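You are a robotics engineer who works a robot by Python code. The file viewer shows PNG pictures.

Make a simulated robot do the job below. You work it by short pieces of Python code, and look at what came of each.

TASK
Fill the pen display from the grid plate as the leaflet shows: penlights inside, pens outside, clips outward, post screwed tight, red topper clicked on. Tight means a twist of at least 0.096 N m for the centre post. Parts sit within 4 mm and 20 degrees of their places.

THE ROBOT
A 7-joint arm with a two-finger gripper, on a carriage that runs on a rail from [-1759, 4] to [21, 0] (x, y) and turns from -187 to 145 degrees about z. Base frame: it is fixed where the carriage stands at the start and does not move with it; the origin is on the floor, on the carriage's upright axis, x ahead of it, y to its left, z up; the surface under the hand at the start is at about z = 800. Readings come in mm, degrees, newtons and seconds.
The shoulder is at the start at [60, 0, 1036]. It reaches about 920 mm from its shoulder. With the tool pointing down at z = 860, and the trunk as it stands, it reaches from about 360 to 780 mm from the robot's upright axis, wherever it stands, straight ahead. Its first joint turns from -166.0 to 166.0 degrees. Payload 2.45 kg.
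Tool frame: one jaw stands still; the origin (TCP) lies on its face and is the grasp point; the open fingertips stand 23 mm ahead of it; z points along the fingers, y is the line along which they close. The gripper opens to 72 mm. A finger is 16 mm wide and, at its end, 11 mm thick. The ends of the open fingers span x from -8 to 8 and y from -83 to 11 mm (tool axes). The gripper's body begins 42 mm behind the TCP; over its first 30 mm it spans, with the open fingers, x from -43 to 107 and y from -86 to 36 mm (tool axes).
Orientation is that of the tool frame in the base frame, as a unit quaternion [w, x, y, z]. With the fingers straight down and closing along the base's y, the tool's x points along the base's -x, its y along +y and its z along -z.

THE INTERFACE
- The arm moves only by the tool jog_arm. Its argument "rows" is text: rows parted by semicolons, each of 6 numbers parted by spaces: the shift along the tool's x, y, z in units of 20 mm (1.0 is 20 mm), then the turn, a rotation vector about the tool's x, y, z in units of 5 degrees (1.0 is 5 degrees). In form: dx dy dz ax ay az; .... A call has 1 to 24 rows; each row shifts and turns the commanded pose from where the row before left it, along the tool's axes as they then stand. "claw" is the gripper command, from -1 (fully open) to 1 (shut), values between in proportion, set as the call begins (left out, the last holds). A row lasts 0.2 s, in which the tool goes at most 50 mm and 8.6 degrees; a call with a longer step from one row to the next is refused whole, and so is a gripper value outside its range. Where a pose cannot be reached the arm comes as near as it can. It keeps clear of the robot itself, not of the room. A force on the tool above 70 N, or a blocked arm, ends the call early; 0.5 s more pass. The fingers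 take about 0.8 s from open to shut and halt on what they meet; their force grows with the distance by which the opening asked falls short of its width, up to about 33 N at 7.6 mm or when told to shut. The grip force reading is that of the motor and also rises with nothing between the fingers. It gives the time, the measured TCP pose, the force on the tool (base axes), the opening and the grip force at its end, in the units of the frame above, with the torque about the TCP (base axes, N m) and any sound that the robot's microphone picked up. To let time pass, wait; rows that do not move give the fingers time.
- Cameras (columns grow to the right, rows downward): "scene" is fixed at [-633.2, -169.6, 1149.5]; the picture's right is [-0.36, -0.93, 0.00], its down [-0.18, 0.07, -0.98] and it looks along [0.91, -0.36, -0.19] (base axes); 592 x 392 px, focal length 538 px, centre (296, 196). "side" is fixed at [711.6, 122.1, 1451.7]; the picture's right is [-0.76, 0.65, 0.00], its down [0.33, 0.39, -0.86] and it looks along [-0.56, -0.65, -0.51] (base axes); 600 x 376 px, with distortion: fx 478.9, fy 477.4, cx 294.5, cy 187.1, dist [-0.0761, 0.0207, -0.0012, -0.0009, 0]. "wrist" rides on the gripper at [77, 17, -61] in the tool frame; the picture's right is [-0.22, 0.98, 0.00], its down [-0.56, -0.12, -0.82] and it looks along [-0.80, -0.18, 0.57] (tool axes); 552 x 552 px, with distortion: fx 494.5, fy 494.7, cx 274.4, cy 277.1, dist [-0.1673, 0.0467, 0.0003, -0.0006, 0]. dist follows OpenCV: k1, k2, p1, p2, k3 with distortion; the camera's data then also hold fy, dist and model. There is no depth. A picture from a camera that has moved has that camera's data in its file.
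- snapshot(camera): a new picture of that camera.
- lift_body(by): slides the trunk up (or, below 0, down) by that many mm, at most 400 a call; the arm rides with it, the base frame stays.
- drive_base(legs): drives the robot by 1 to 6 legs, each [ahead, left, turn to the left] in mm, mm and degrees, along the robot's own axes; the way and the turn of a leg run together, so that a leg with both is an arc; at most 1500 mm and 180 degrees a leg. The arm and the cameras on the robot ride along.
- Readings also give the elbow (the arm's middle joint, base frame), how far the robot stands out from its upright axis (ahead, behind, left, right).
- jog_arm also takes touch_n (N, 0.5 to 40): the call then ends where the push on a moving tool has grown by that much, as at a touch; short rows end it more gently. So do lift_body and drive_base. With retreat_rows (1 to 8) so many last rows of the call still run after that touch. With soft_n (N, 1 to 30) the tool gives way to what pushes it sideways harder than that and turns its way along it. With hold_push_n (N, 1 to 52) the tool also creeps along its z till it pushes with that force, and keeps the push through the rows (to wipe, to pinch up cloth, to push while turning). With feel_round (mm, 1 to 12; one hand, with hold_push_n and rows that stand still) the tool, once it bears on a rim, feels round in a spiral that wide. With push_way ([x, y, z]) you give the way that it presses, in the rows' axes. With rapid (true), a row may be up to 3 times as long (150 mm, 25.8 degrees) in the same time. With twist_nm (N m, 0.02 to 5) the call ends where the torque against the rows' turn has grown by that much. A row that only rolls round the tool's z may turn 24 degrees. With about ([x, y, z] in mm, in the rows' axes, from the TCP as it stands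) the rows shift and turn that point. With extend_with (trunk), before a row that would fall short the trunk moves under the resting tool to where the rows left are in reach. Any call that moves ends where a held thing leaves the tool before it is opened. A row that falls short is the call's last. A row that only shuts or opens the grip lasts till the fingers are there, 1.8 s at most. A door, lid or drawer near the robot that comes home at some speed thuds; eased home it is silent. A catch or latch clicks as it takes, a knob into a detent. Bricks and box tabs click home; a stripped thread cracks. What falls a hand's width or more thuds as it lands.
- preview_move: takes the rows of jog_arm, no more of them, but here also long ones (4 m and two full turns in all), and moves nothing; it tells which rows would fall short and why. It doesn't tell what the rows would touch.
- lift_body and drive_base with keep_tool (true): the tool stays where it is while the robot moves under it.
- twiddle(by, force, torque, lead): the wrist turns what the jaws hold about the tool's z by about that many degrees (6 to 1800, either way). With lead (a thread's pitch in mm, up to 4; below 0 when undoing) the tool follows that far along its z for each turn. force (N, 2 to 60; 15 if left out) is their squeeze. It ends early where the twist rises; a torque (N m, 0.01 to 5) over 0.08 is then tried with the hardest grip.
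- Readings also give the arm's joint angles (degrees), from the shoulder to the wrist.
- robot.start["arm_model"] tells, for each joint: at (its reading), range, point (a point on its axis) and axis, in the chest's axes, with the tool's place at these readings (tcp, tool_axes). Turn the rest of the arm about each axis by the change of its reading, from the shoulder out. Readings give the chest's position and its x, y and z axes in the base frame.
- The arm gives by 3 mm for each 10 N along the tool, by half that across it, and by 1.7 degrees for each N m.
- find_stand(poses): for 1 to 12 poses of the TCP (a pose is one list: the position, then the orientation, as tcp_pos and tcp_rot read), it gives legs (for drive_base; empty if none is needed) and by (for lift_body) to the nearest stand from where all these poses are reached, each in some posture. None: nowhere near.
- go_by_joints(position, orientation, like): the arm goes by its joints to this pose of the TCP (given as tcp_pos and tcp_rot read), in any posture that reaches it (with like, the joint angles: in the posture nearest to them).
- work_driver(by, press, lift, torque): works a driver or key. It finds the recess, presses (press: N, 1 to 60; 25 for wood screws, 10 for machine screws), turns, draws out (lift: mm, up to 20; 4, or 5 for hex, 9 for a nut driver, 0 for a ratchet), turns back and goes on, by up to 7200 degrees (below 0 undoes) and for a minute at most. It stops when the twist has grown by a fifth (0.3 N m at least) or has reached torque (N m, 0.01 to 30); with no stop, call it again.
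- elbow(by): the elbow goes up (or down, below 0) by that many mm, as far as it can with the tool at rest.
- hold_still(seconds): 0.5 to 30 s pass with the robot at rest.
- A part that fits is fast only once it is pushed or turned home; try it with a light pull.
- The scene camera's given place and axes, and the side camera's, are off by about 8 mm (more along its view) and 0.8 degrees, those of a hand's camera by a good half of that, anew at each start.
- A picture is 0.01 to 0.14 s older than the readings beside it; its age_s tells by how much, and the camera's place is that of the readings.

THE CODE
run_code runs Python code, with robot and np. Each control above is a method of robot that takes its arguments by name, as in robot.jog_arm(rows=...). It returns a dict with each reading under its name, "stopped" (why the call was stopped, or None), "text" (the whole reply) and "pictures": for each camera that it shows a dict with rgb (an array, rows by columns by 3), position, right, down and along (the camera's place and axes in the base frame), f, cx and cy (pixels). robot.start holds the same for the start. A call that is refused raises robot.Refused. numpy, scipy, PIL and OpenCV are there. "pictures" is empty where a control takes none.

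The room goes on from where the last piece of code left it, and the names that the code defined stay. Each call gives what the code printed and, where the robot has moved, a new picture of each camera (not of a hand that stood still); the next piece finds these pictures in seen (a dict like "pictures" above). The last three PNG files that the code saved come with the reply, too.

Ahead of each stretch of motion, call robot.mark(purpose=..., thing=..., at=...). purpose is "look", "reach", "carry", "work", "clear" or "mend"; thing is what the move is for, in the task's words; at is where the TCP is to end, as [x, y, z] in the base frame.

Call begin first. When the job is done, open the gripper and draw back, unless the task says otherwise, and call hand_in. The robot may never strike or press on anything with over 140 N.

Request:
begin()

```text
The code runs in /workdir/runs/start0.
time_s: 0.0
tcp_pos: [-5.4, -405.6, 1094.7]
tcp_rot: [0.001, 0.0, 1.0, 0.001]
force: [-0.7, 0.0, 0.5]
moment: [0.0, 0.01, -0.04]
opening: 71.8
grip_force: 0.0
joint angles: [74.9, 13.2, -28.6, 112.2, -10.5, 66.2, -125.2]
elbow: [74.5, -125.0, 1428.3]
trunk travel left (down, up): [-519.0, 71.0]
robot x, y, heading: [-0.2, 3.1, 0.0]
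stands out: [232.0, 1969.0, 219.0, 492.0]
chest position: [0.5, 1.2, 1036.0]
chest axes: [[1.0, 0.0, 0.0], [0.0, 1.0, 0.0], [0.0, 0.0, 1.0]]
at 0 s; pictures: scene, wrist, side
```

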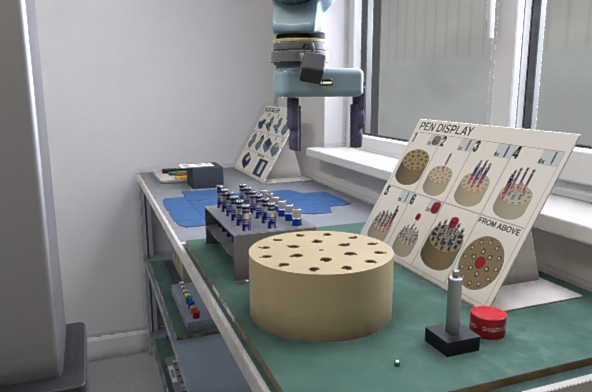

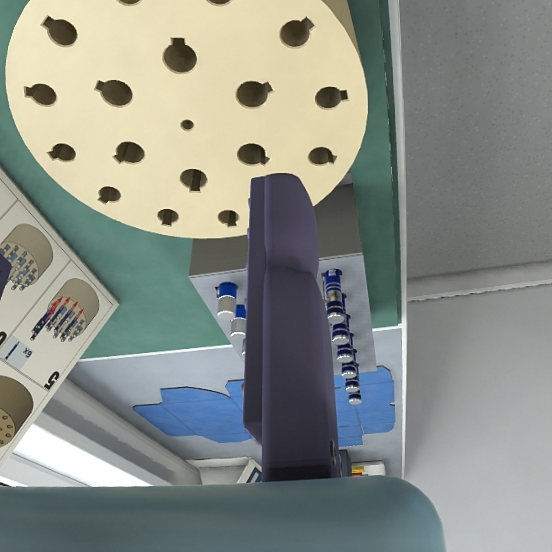

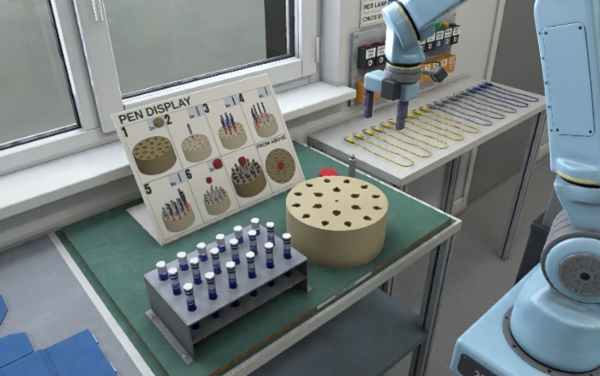

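```python
import cv2, json
from PIL import Image
s=robot.start
print({k:v for k,v in s.items() if k not in('pictures','text')})
for k,p in s['pictures'].items():
    print(k,{a:b for a,b in p.items() if a!='rgb'})
def crop(p,box,sc,name):
    im=p['rgb'] if isinstance(p,dict) else p
    x0,y0,x1,y1=box
    c=cv2.resize(np.ascontiguousarray(im[y0:y1,x0:x1]),None,fx=sc,fy=sc,interpolation=cv2.INTER_CUBIC)
    Image.fromarray(c).save(name)
P0=s['pictures']
crop(P0['scene'],(350,105,592,315),5,'a.png')
crop(P0['side'],(100,60,320,255),5,'b.png')
crop(P0['side'],(130,140,400,376),4,'c.png')
```

```text
{'stopped': None, 'time_s': 0.0, 'tcp_pos': [-5.4, -405.6, 1094.7], 'tcp_rot': [0.001, 0.0, 1.0, 0.001], 'force': [-0.7, 0.0, 0.5], 'moment': [0.0, 0.01, -0.04], 'opening': 71.8, 'grip_force': 0.0, 'joint angles': [74.9, 13.2, -28.6, 112.2, -10.5, 66.2, -125.2], 'elbow': [74.5, -125.0, 1428.3], 'trunk travel left (down, up)': [-519.0, 71.0], 'robot x, y, heading': [-0.2, 3.1, 0.0], 'stands out': [232.0, 1969.0, 219.0, 492.0], 'chest position': [0.5, 1.2, 1036.0], 'chest axes': [[1.0, 0.0, 0.0], [0.0, 1.0, 0.0], [0.0, 0.0, 1.0]], 'arm_model': {'at': [74.93, 13.19, -28.64, 112.15, -10.52, 66.19, -125.17], 'range': [[-164.0, 164.0], [-84.0, 118.0], [-147.0, 147.0], [2.0, 147.0], [-164.0, 164.0], [-164.0, 164.0], [-172.0, 172.0]], 'point': [[60.0, 0.0, -168.4], [60.0, 0.0, 0.0], [67.2, -26.8, 118.5], [74.9, -125.8, 387.5], [48.1, -229.9, 361.8], [-6.0, -405.5, 240.0], [-6.0, -405.5, 170.0]], 'axis': [[0.0, 0.0, -1.0], [0.9656, 0.2601, 0.0], [0.0593, -0.2203, 0.9736], [0.9688, -0.2224, -0.1094], [-0.2452, -0.7965, -0.5526], [0.7078, -0.4989, -0.5001], [-0.0001, -0.0003, -1.0]], 'slides': [False, False, False, False, False, False, False], 'tcp': [-6.0, -405.5, 58.4], 'tool_axes': [[-1.0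, -0.0001, 0.0001], [-0.0001, 1.0, -0.0003], [-0.0001, -0.0003, -1.0]]}}
scene {'position': array([-633.2, -169.6, 1149.5]), 'right': array([-0.3623, -0.9321,  0.    ]), 'down': array([-0.1798,  0.0699, -0.9812]), 'along': array([ 0.9146, -0.3555, -0.1929]), 'f': 538.5, 'cx': 296.0, 'cy': 196.0, 'age_s': 0.043}
wrist {'position': array([ -83.4, -389. , 1156. ]), 'right': array([ 2.156e-01,  9.765e-01, -7.000e-04]), 'down': array([ 0.56  , -0.1231,  0.8194]), 'along': array([ 0.7999, -0.177 , -0.5734]), 'f': 494.5, 'cx': 274.4, 'cy': 277.1, 'fy': 494.7, 'dist': array([-0.1673,  0.0467,  0.0003, -0.0006,  0.    ]), 'model': 'radial', 'age_s': 0.038}
side {'position': array([ 711.6,  122.1, 1451.7]), 'right': array([-0.7595,  0.6505,  0.    ]), 'down': array([ 0.3347,  0.3907, -0.8575]), 'along': array([-0.5578, -0.6513, -0.5145]), 'f': 478.9, 'cx': 294.5, 'cy': 187.1, 'fy': 477.4, 'dist': array([-0.0761,  0.0207, -0.0012, -0.0009,  0.    ]), 'model': 'radial', 'age_s': 0.056}
at 0 s; pictures: a.png, b.png, c.png
```

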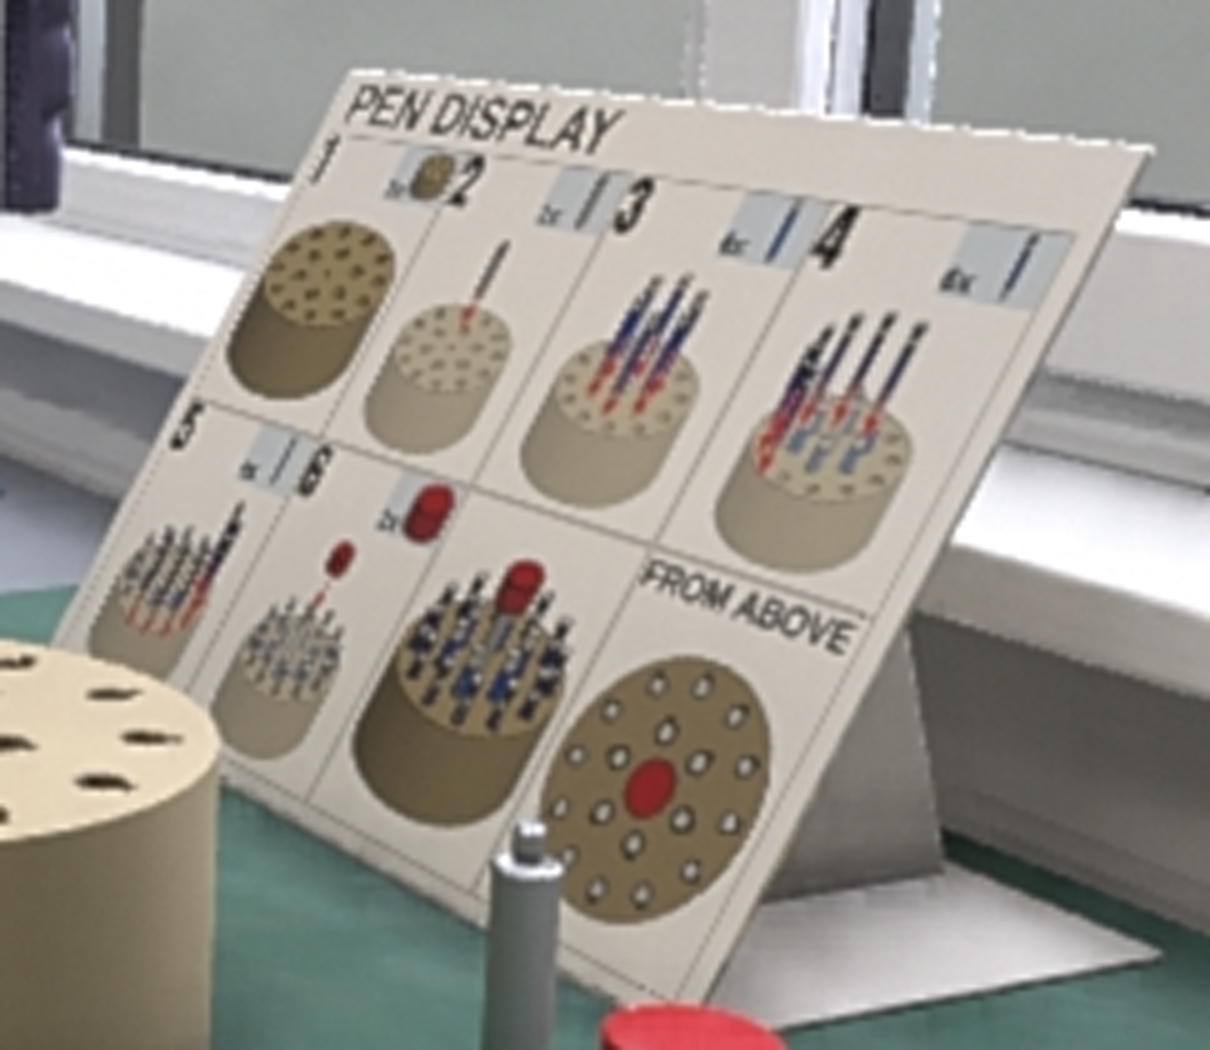

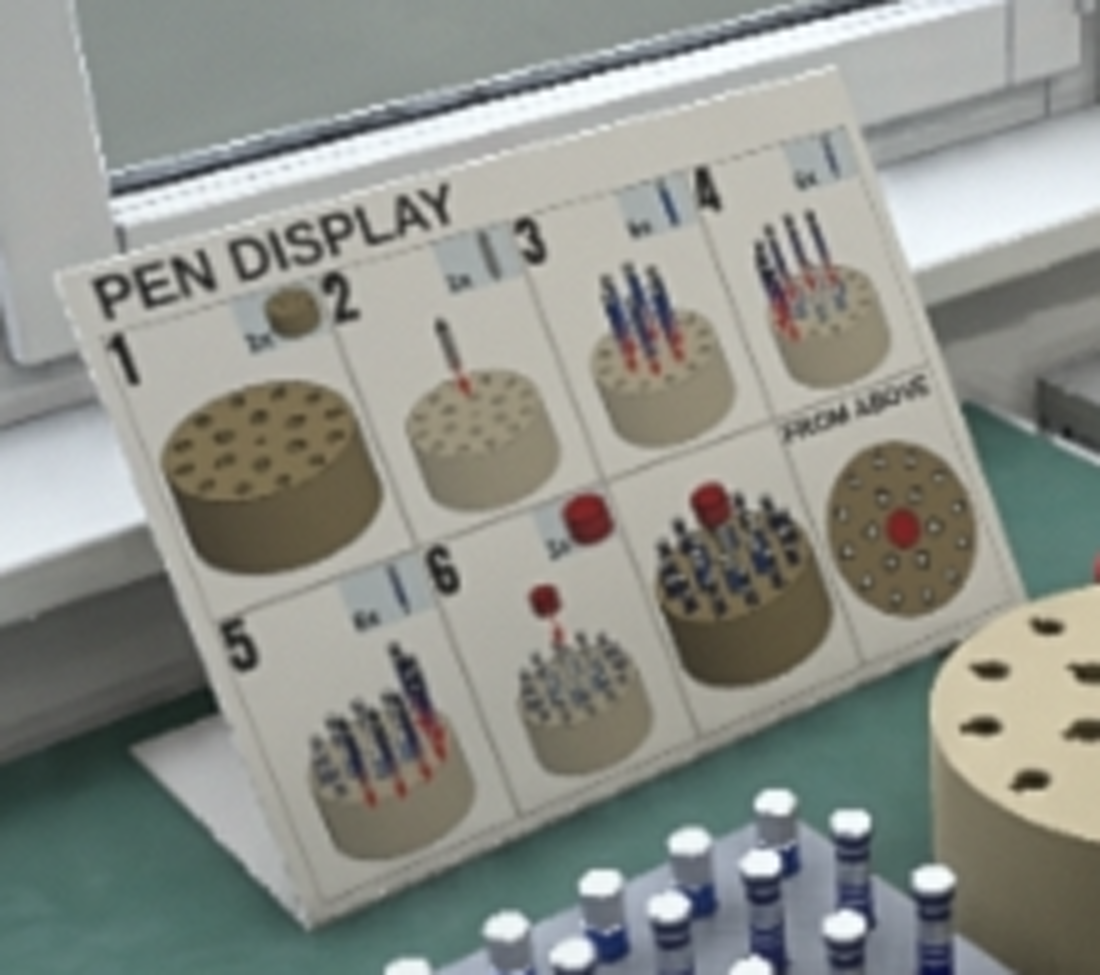

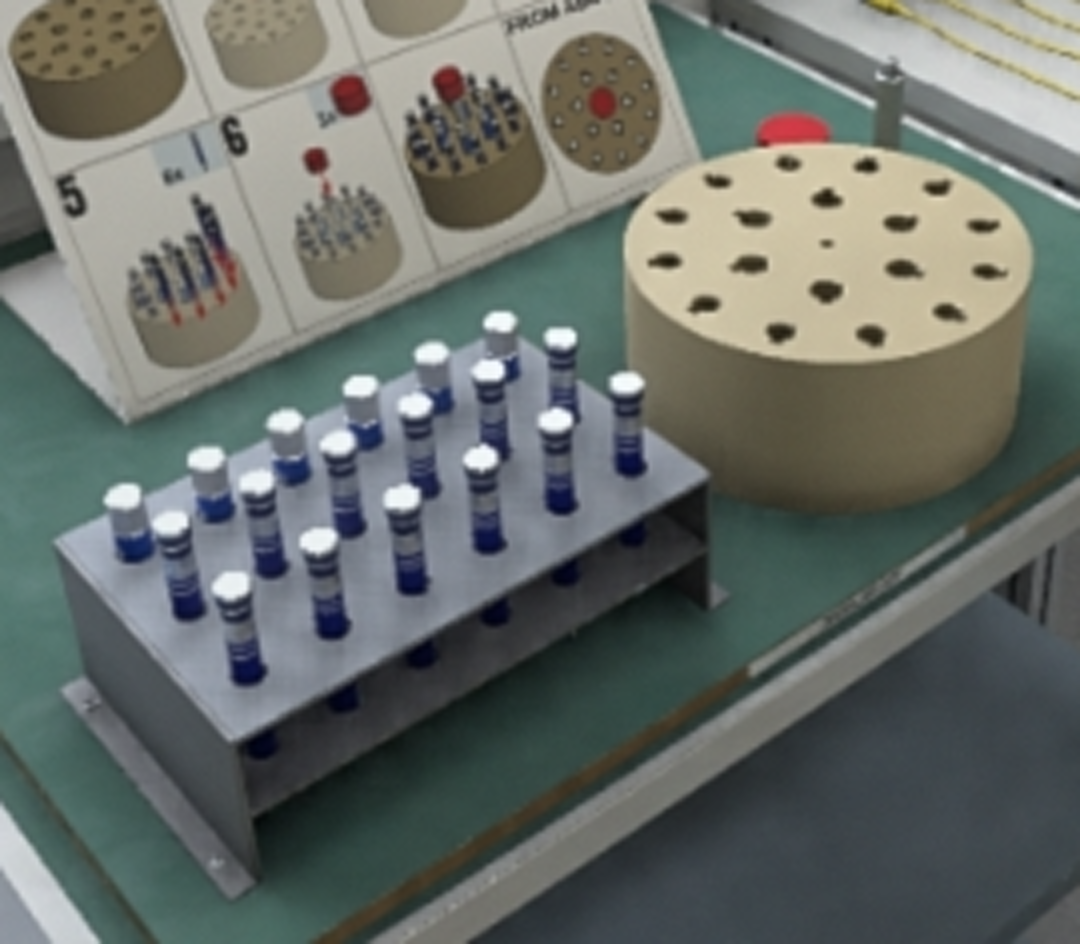

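```python
crop(P0['scene'],(195,170,405,345),6,'a.png')
crop(P0['scene'],(380,250,530,380),7,'b.png')
crop(P0['wrist'],(0,0,420,420),3,'c.png')
```

```text
at 0 s; pictures: a.png, b.png, c.png
```

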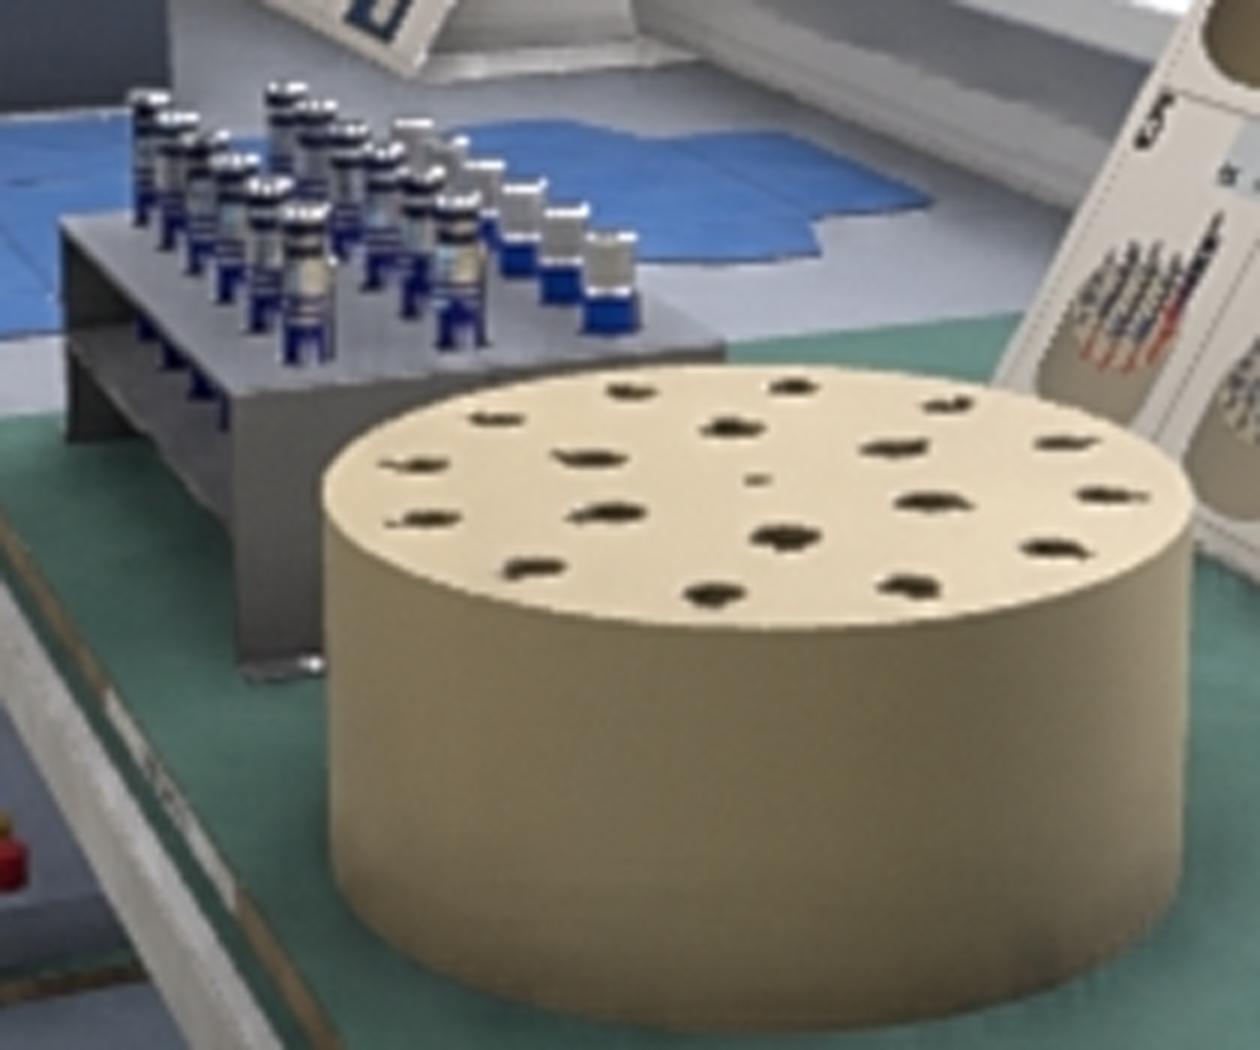

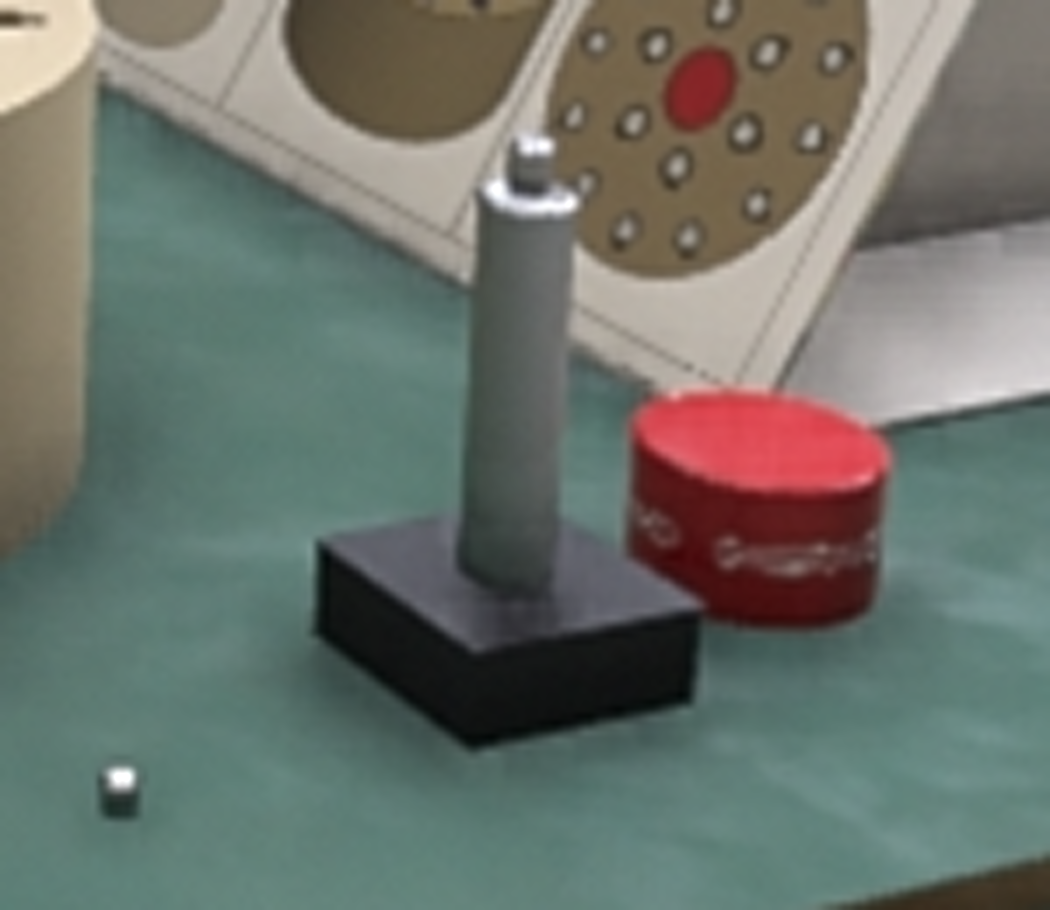

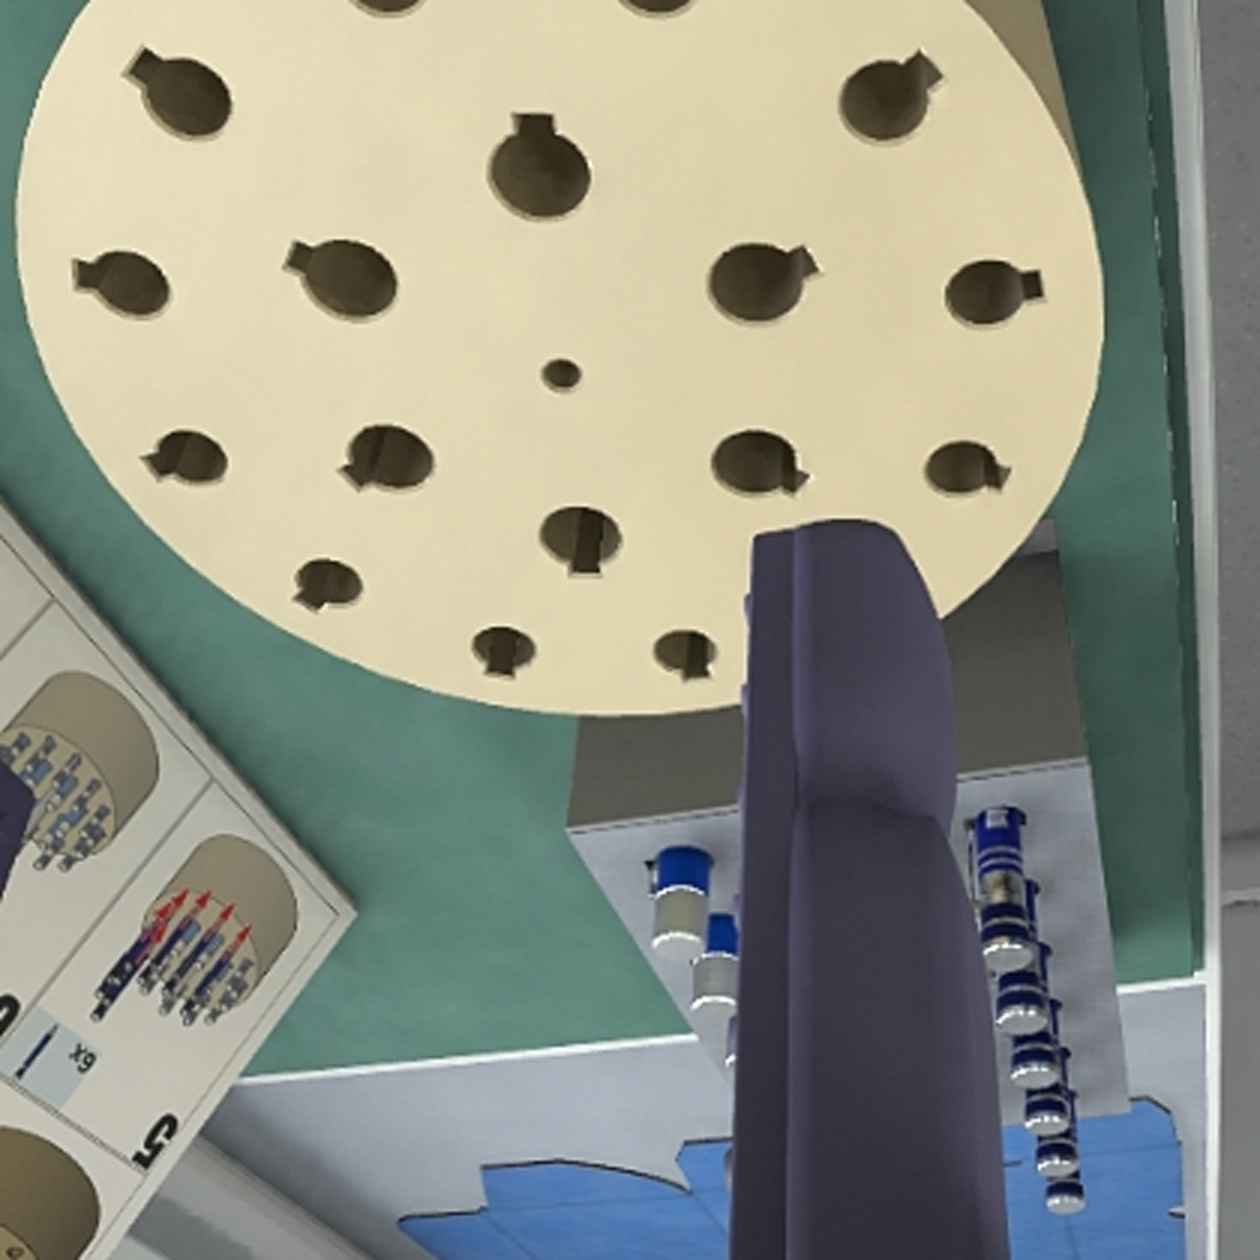

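```python
from scipy.spatial.transform import Rotation as Rot
from scipy.optimize import least_squares
np.set_printoptions(precision=2,suppress=True,linewidth=160)
def camKD(p):
    K=np.array([[p['f'],0,p['cx']],[0,p.get('fy',p['f']),p['cy']],[0,0,1.]])
    D=np.array(p.get('dist',np.zeros(5)),float)
    return K,D
def camR(p):
    M=np.array([p['right'],p['down'],p['along']],float)
    u,_,vt=np.linalg.svd(M); return u@vt
def proj(p,X):
    X=np.atleast_2d(np.array(X,float)); K,D=camKD(p)
    c=(X-p['position'])@camR(p).T
    x=c[:,0]/c[:,2]; y=c[:,1]/c[:,2]; r2=x*x+y*y
    k=1+D[0]*r2+D[1]*r2*r2+D[4]*r2**3
    xd=x*k+2*D[2]*x*y+D[3]*(r2+2*x*x); yd=y*k+D[2]*(r2+2*y*y)+2*D[3]*x*y
    return np.stack([K[0,0]*xd+K[0,2],K[1,1]*yd+K[1,2]],1)
def ray(p,uv):
    K,D=camKD(p)
    uv=np.atleast_2d(np.array(uv,float))
    n=cv2.undistortPointsIter(uv.reshape(-1,1,2),K,D,None,None,(cv2.TERM_CRITERIA_COUNT|cv2.TERM_CRITERIA_EPS,100,1e-10)).reshape(-1,2)
    d=np.c_[n,np.ones(len(n))]@camR(p)
    return d/np.linalg.norm(d,axis=1,keepdims=True)
def onz(p,uv,z):
    d=ray(p,uv); t=(z-p['position'][2])/d[:,2]
    return p['position']+d*t[:,None]
def tri(obs):
    A=np.zeros((3,3));b=np.zeros(3)
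    for p,uv in obs:
        d=ray(p,uv)[0]; M=np.eye(3)-np.outer(d,d); A+=M; b+=M@p['position']
    X=np.linalg.solve(A,b)
    return X,[float(np.linalg.norm(np.cross(X-p['position'],ray(p,uv)[0]))) for p,uv in obs]
def c2p(x,y,box,sc): return ((x+.5)/sc-.5+box[0],(y+.5)/sc-.5+box[1])
sc_,sd_,wr_=P0['scene'],P0['side'],P0['wrist']
print('centre',tri([(sc_,c2p(757,481,(195,170),6)),(sd_,c2p(827,243,(130,140),4)),(wr_,c2p(561,374,(0,0),3))]))
print('centre',tri([(sc_,c2p(757,481,(195,170),6)),(wr_,c2p(561,374,(0,0),3))]))
print('post top',tri([(sc_,c2p(533,143,(380,250),7)),(sd_,c2p(891,66,(130,140),4))]))
print('topper',tri([(sc_,c2p(760,440,(380,250),7)),(sd_,c2p(793,130,(130,140),4))]))
print('pen near',tri([(sc_,c2p(306,210,(195,170),6)),(sd_,c2p(627,383,(130,140),4)),(wr_,c2p(1008,955,(0,0),3))]))
print('light near',tri([(sc_,c2p(610,238,(195,170),6)),(sd_,c2p(500,321,(130,140),4)),(wr_,c2p(678,940,(0,0),3))]))
print('pen far',tri([(sc_,c2p(150,95,(195,170),6)),(sd_,c2p(232,584,(130,140),4)),(wr_,c2p(1065,1203,(0,0),3))]))
print('plate corner',tri([(sc_,c2p(232,393,(195,170),6)),(sd_,c2p(709,470,(130,140),4)),(wr_,c2p(1088,762,(0,0),3))]))
print('plate corner',tri([(sc_,c2p(725,342,(195,170),6)),(wr_,c2p(567,830,(0,0),3))]))
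print('plate corner',tri([(sc_,c2p(60,220,(195,170),6)),(sd_,c2p(235,741,(130,140),4)),(wr_,c2p(1130,1110,(0,0),3))]))
print('pin',onz(sc_,c2p(120,808,(380,250),7),800))
print('block',onz(sc_,[c2p(474,750,(380,250),7),c2p(316,632,(380,250),7),c2p(694,700,(380,250),7)],800))
print('leaflet corners',tri([(sc_,c2p(348,70,(350,105),5)),(sd_,c2p(55,272,(100,60),5))]),tri([(sc_,c2p(1153,148,(350,105),5)),(sd_,c2p(838,67,(100,60),5))]))
print(onz(sd_,c2p(312,930,(100,60),5),800),onz(sc_,c2p(700,1015,(350,105),5),800))
```

```text
centre (array([  85.25, -481.22,  908.62]), [8.347984441620989, 10.163371270137059, 4.202167206041672])
centre (array([  86.84, -485.4 ,  911.7 ]), [4.053718188613955, 4.053718188613772])
post top (array([ -89.36, -595.92,  913.54]), [10.2008034396804, 10.200803439680334])
topper (array([ -76.37, -666.21,  840.72]), [8.496211231003207, 8.4962112310032])
pen near (array([ 275.05, -417.37,  944.94]), [9.652912140291004, 10.148161856926777, 3.335344576897268])
light near (array([ 274.46, -514.17,  927.92]), [9.907454106640014, 10.564961126348116, 3.3748588385819613])
pen far (array([ 475.46, -417.38,  944.95]), [10.81785354728358, 10.86862935545754, 2.250492561384645])
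plate corner (array([ 251.81, -388.2 ,  898.97]), [8.555734392345562, 9.274497263185415, 3.349222774181913])
plate corner (array([ 249.75, -545.97,  903.49]), [4.733523475348946, 4.733523475349068])
plate corner (array([ 498.64, -387.84,  897.81]), [11.165727079298094, 11.402334251344893, 2.3662281145673703])
pin [[ -81.66 -524.    800.  ]]
block [[ -87.01 -598.77  800.  ]
 [ -34.15 -599.42  800.  ]
 [ -85.84 -651.49  800.  ]]
leaflet corners (array([ 391.73, -856.39, 1076.69]), [11.686093356508106, 11.686093356508229]) (array([ -32.17, -856.34, 1075.59]), [9.674636239799709, 9.674636239799442])
[[ 391.2 -701.7  800. ]] [[  25.7  -765.92  800.  ]]
at 0 s; pictures: none, as the robot has not moved
```

```python
def ortho(p,cx,cy,z,half,sc):
    n=int(2*half*sc)
    u=(np.arange(n)+.5)/sc-half
    XX,YY=np.meshgrid(cx+u,cy-u)
    uv=proj(p,np.c_[XX.ravel(),YY.ravel(),np.full(n*n,z)]).reshape(n,n,2).astype(np.float32)
    return cv2.remap(p['rgb'],uv[...,0],uv[...,1],cv2.INTER_CUBIC)
Image.fromarray(ortho(wr_,85,-483,908,125,4)).save('a.png')
Image.fromarray(ortho(sd_,85,-483,908,135,3)).save('b.png')
Image.fromarray(ortho(sc_,85,-483,908,165,3)).save('c.png')
```

```text
at 0 s; pictures: a.png, b.png, c.png
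```

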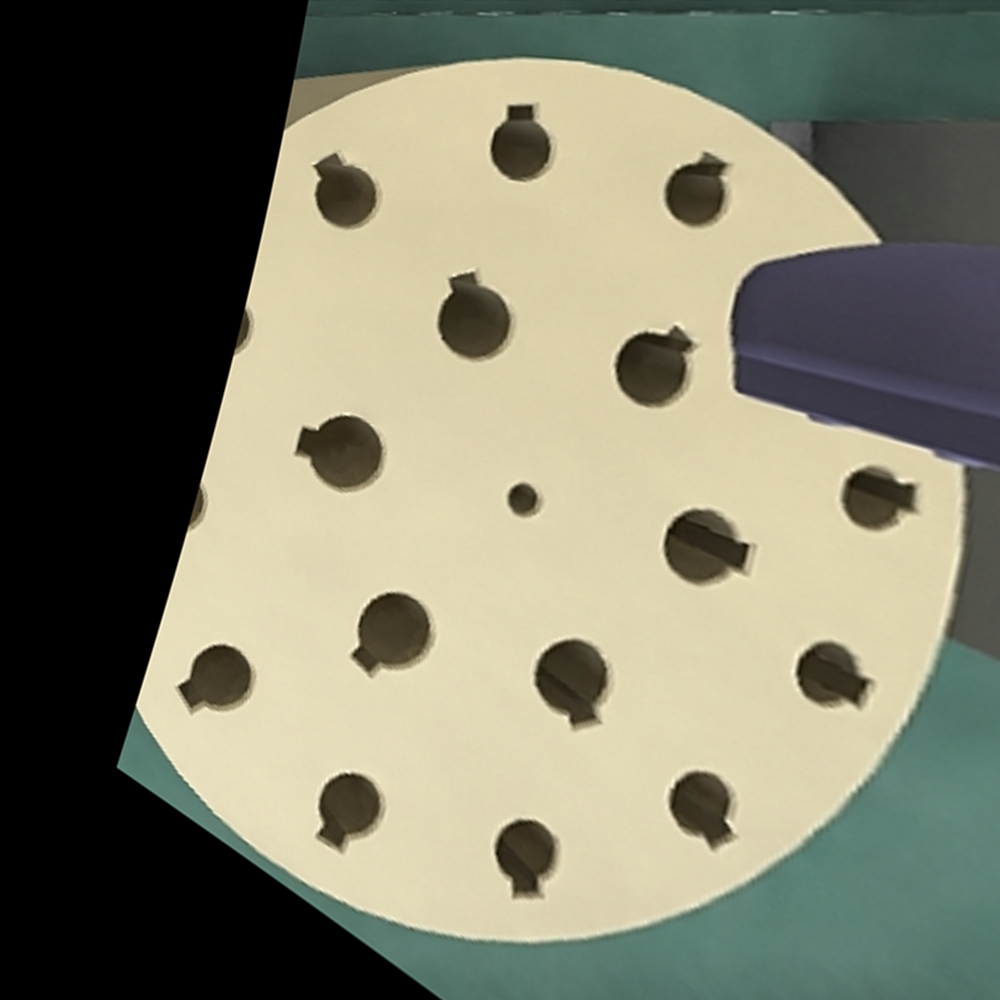

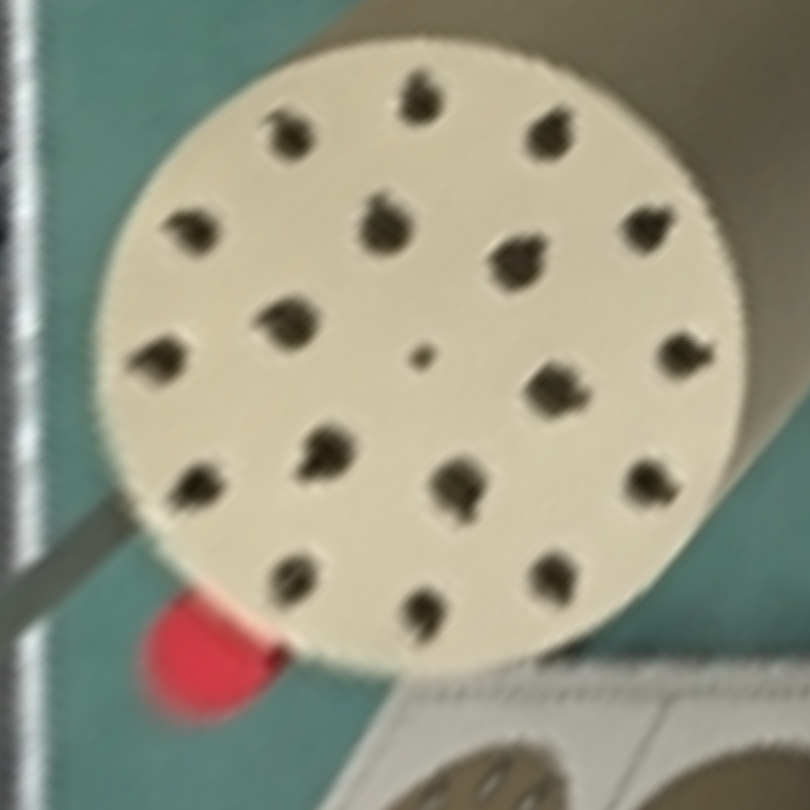

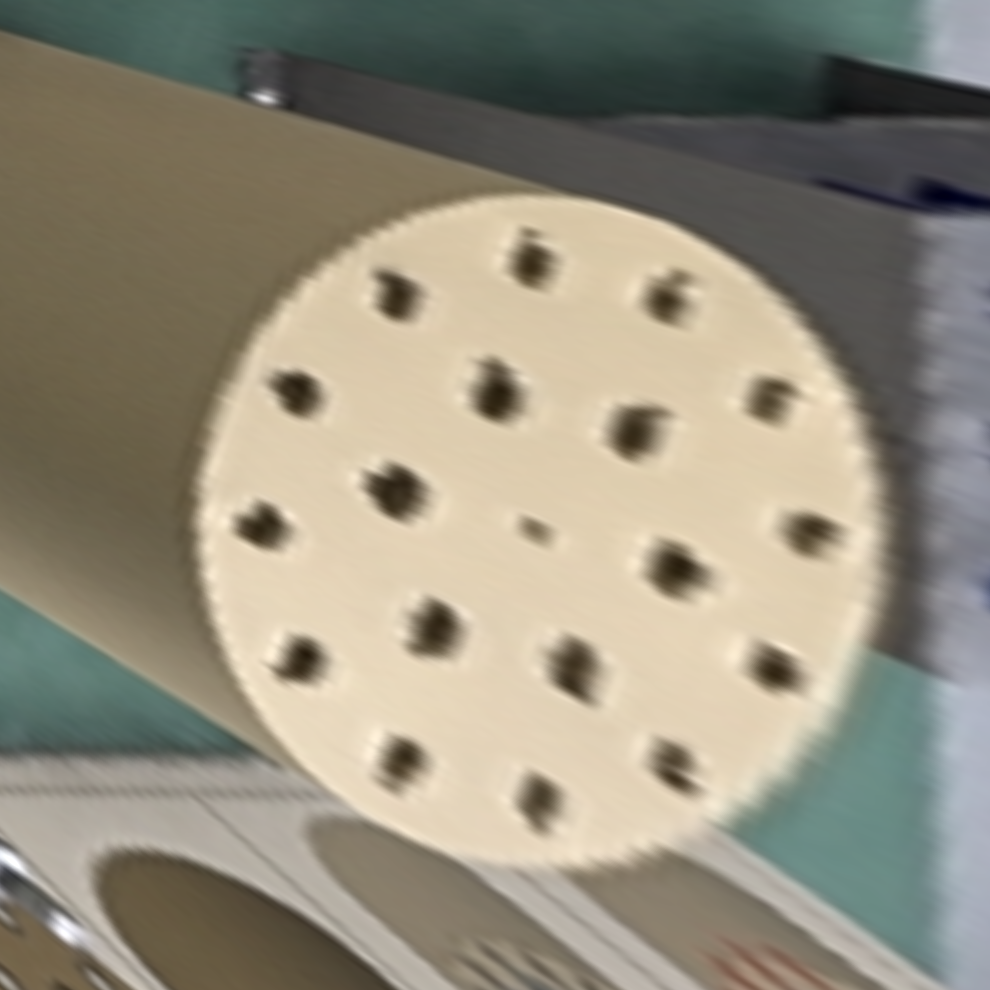

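```python
def ov(p,box,sc,name,pts=None,lines=None,grid=0):
    x0,y0,x1,y1=box
    c=cv2.resize(np.ascontiguousarray(p['rgb'][y0:y1,x0:x1]),None,fx=sc,fy=sc,interpolation=cv2.INTER_CUBIC)
    f=lambda uv:((np.array(uv)-[x0,y0]+.5)*sc-.5)
    if pts is not None:
        for q in f(proj(p,pts)):
            cv2.circle(c,tuple((q*16).astype(int)),2*16,(255,0,0),-1,cv2.LINE_AA,4)
    if lines is not None:
        for L in lines:
            cv2.polylines(c,[(f(proj(p,L))*16).astype(np.int32)],False,(255,0,0),1,cv2.LINE_AA,4)
    Image.fromarray(c).save(name); return c
def q2R(q): return Rot.from_quat([q[1],q[2],q[3],q[0]]).as_matrix()
def boxl(T,R,xr,yr,zr):
    L=[]
    for z in zr:
        L.append(np.array([[xr[0],yr[0],z],[xr[1],yr[0],z],[xr[1],yr[1],z],[xr[0],yr[1],z],[xr[0],yr[0],z]])@R.T+T)
    for x in xr:
        for y in yr: L.append(np.array([[x,y,zr[0]],[x,y,zr[1]]])@R.T+T)
    return L
T=np.array(s['tcp_pos']);R=q2R(s['tcp_rot'])
L=boxl(T,R,(-8,8),(0,11),(23,-42))+boxl(T,R,(-8,8),(-83,-72),(23,-42))+boxl(T,R,(-43,107),(-86,36),(-42,-72))
ov(sc_,(240,0,400,160),7,'a.png')
ov(sd_,(340,10,470,140),8,'b.png')
ov(sc_,(240,0,400,160),7,'c.png',lines=L)
```

```text
at 0 s; pictures: a.png, b.png, c.png
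```

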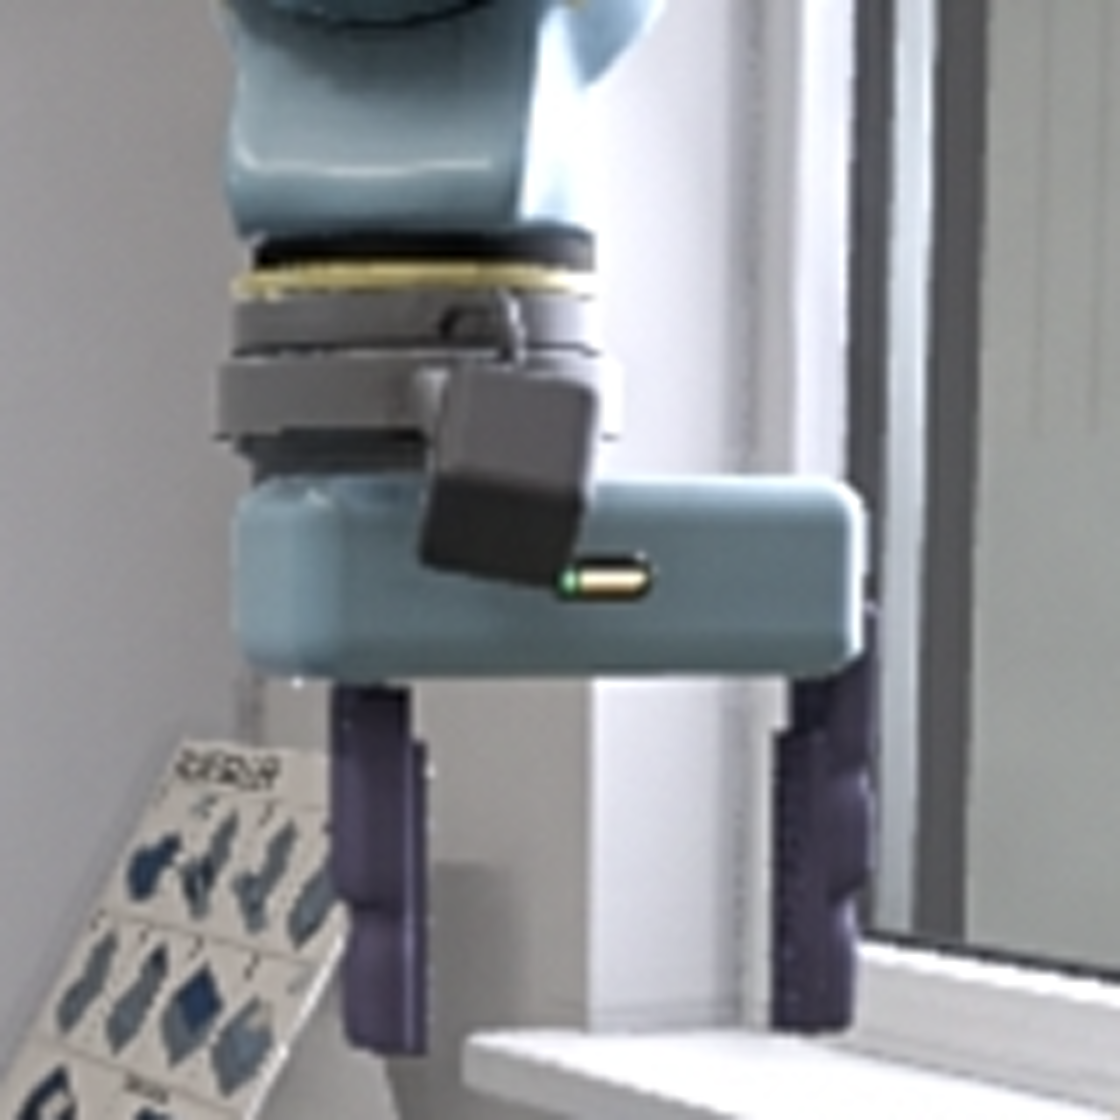

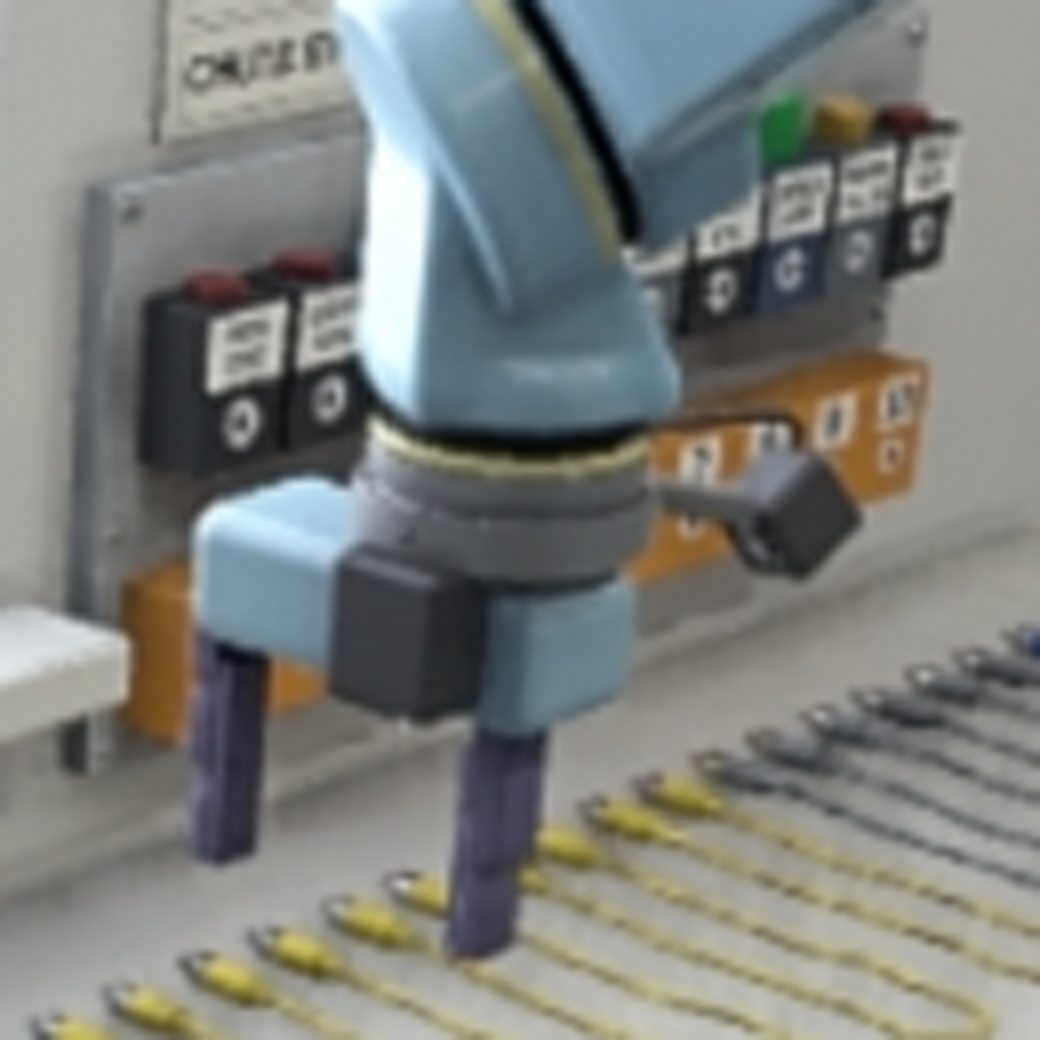

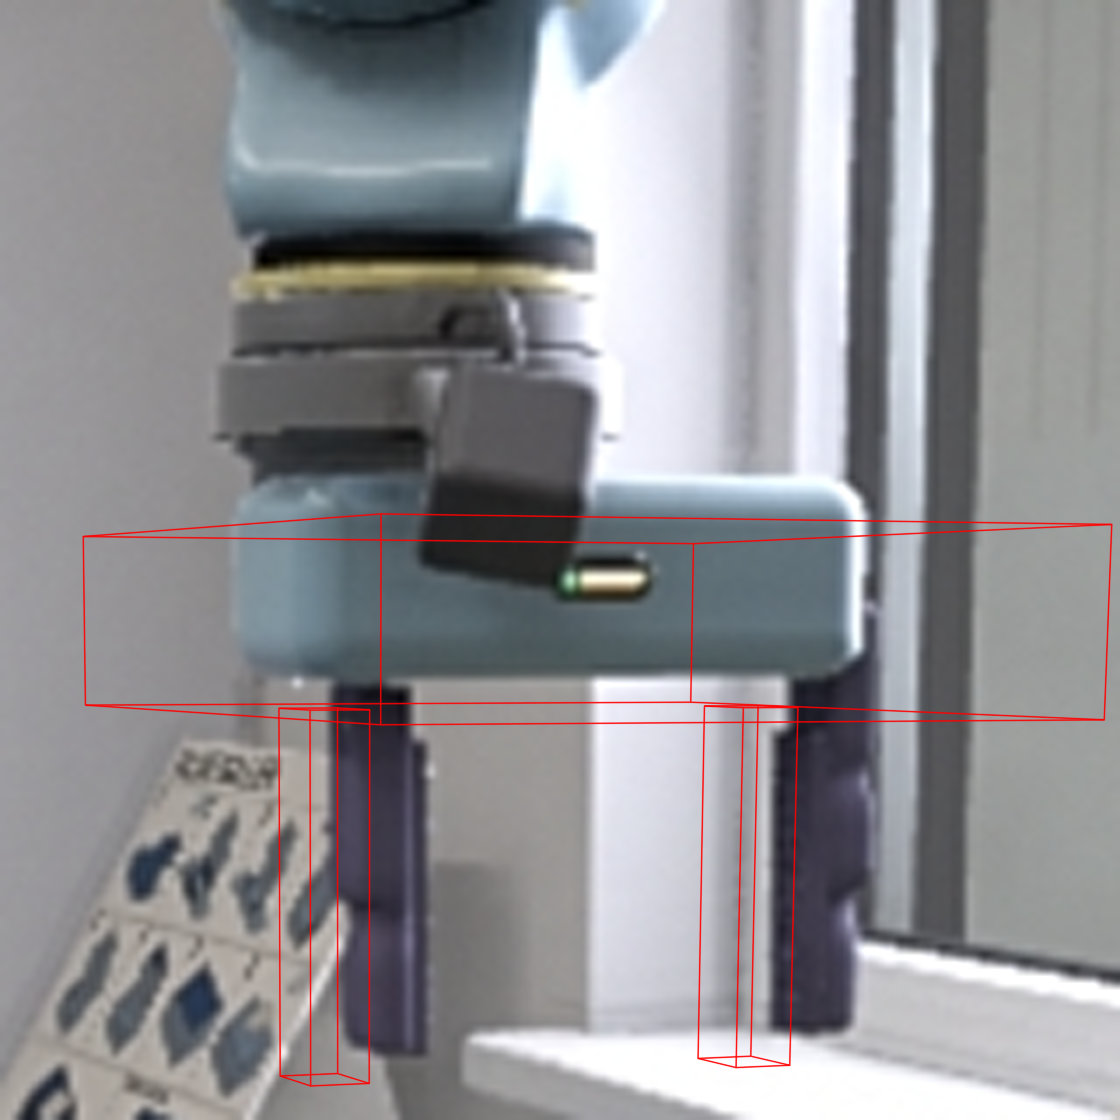

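```python
def gray(im): return im.astype(np.float32)@np.array([.3,.59,.11],np.float32)
def holes_xy(D):
    cx,cy,z,phi,r1,r2=D[:6]
    H=[(cx,cy,z)]
    for k in range(6):
        a=np.radians(45+60*k+phi); H.append((cx+r1*np.cos(a),cy+r1*np.sin(a),z))
    for k in range(12):
        a=np.radians(30*k+phi); H.append((cx+r2*np.cos(a),cy+r2*np.sin(a),z))
    return np.array(H)
def centroids(p,D,rad=15,skip=()):
    out={}
    for i,h in enumerate(holes_xy(D)):
        if i in skip: continue
        h=h.copy()
        for it in range(3):
            o=gray(ortho(p,h[0],h[1],h[2],rad+3,4)); n=o.shape[0]
            u=(np.arange(n)+.5)/4-(rad+3); X,Y=np.meshgrid(u,-u); rr=np.hypot(X,Y)
            r_=rad if i else 9
            bg=np.median(o[(rr>r_)&(rr<r_+3)]); w=np.clip((bg-o)/bg-0.05,0,0.55)*(rr<r_)
            h[:2]+=[(w*X).sum()/w.sum(),(w*Y).sum()/w.sum()]
        out[i]=proj(p,h)[0]
    return out
cen_sc=centroids(sc_,[98,-494.5,908,0,48,91])
cen_sd=centroids(sd_,[90.7,-467,908,0,46,87])
cen_wr=centroids(wr_,[90.7,-482.7,908,0,47,89],skip=(7+1,7+5,7+6,7,1))
for nm,p,c in(('sc',sc_,cen_sc),('sd',sd_,cen_sd),('wr',wr_,cen_wr)):
    print(nm,np.array([onz(p,v,908)[0][:2] for v in c.values()]).T)
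ov(sd_,(140,205,315,345),7,'a.png')
ov(sc_,(200,175,320,245),10,'b.png')
ov(wr_,(185,240,385,420),6,'c.png')
```

```text
sc [[  98.51  132.09   85.78   52.24   65.08  111.59  145.39  190.09  176.74  142.67   97.39   52.39   19.04    7.72   20.66   54.07   99.94  144.65  178.48]
 [-494.92 -461.71 -449.14 -482.05 -528.2  -541.21 -508.3  -495.95 -451.11 -417.78 -405.6  -416.51 -448.97 -493.8  -538.58 -572.4  -585.32 -573.83 -541.4 ]]
sd [[  90.94  122.93   78.42   46.6    58.85  103.1   135.33  177.8   165.83  133.57   90.21   46.98   14.82    3.33   15.73   47.77   91.48  134.7   166.58]
 [-467.16 -435.43 -423.81 -455.71 -499.53 -510.88 -478.57 -466.75 -424.17 -393.22 -381.55 -393.41 -425.03 -468.18 -510.74 -541.62 -552.81 -541.06 -509.66]]
wr [[  90.89   78.47   45.73   58.11  103.23  136.    134.38   90.25   46.11   14.47   47.09   91.52  135.67  167.82]
 [-482.98 -437.81 -470.98 -516.19 -528.1  -494.82 -405.95 -394.25 -406.3  -527.77 -560.24 -571.94 -559.76 -526.94]]
at 0 s; pictures: a.png, b.png, c.png
```

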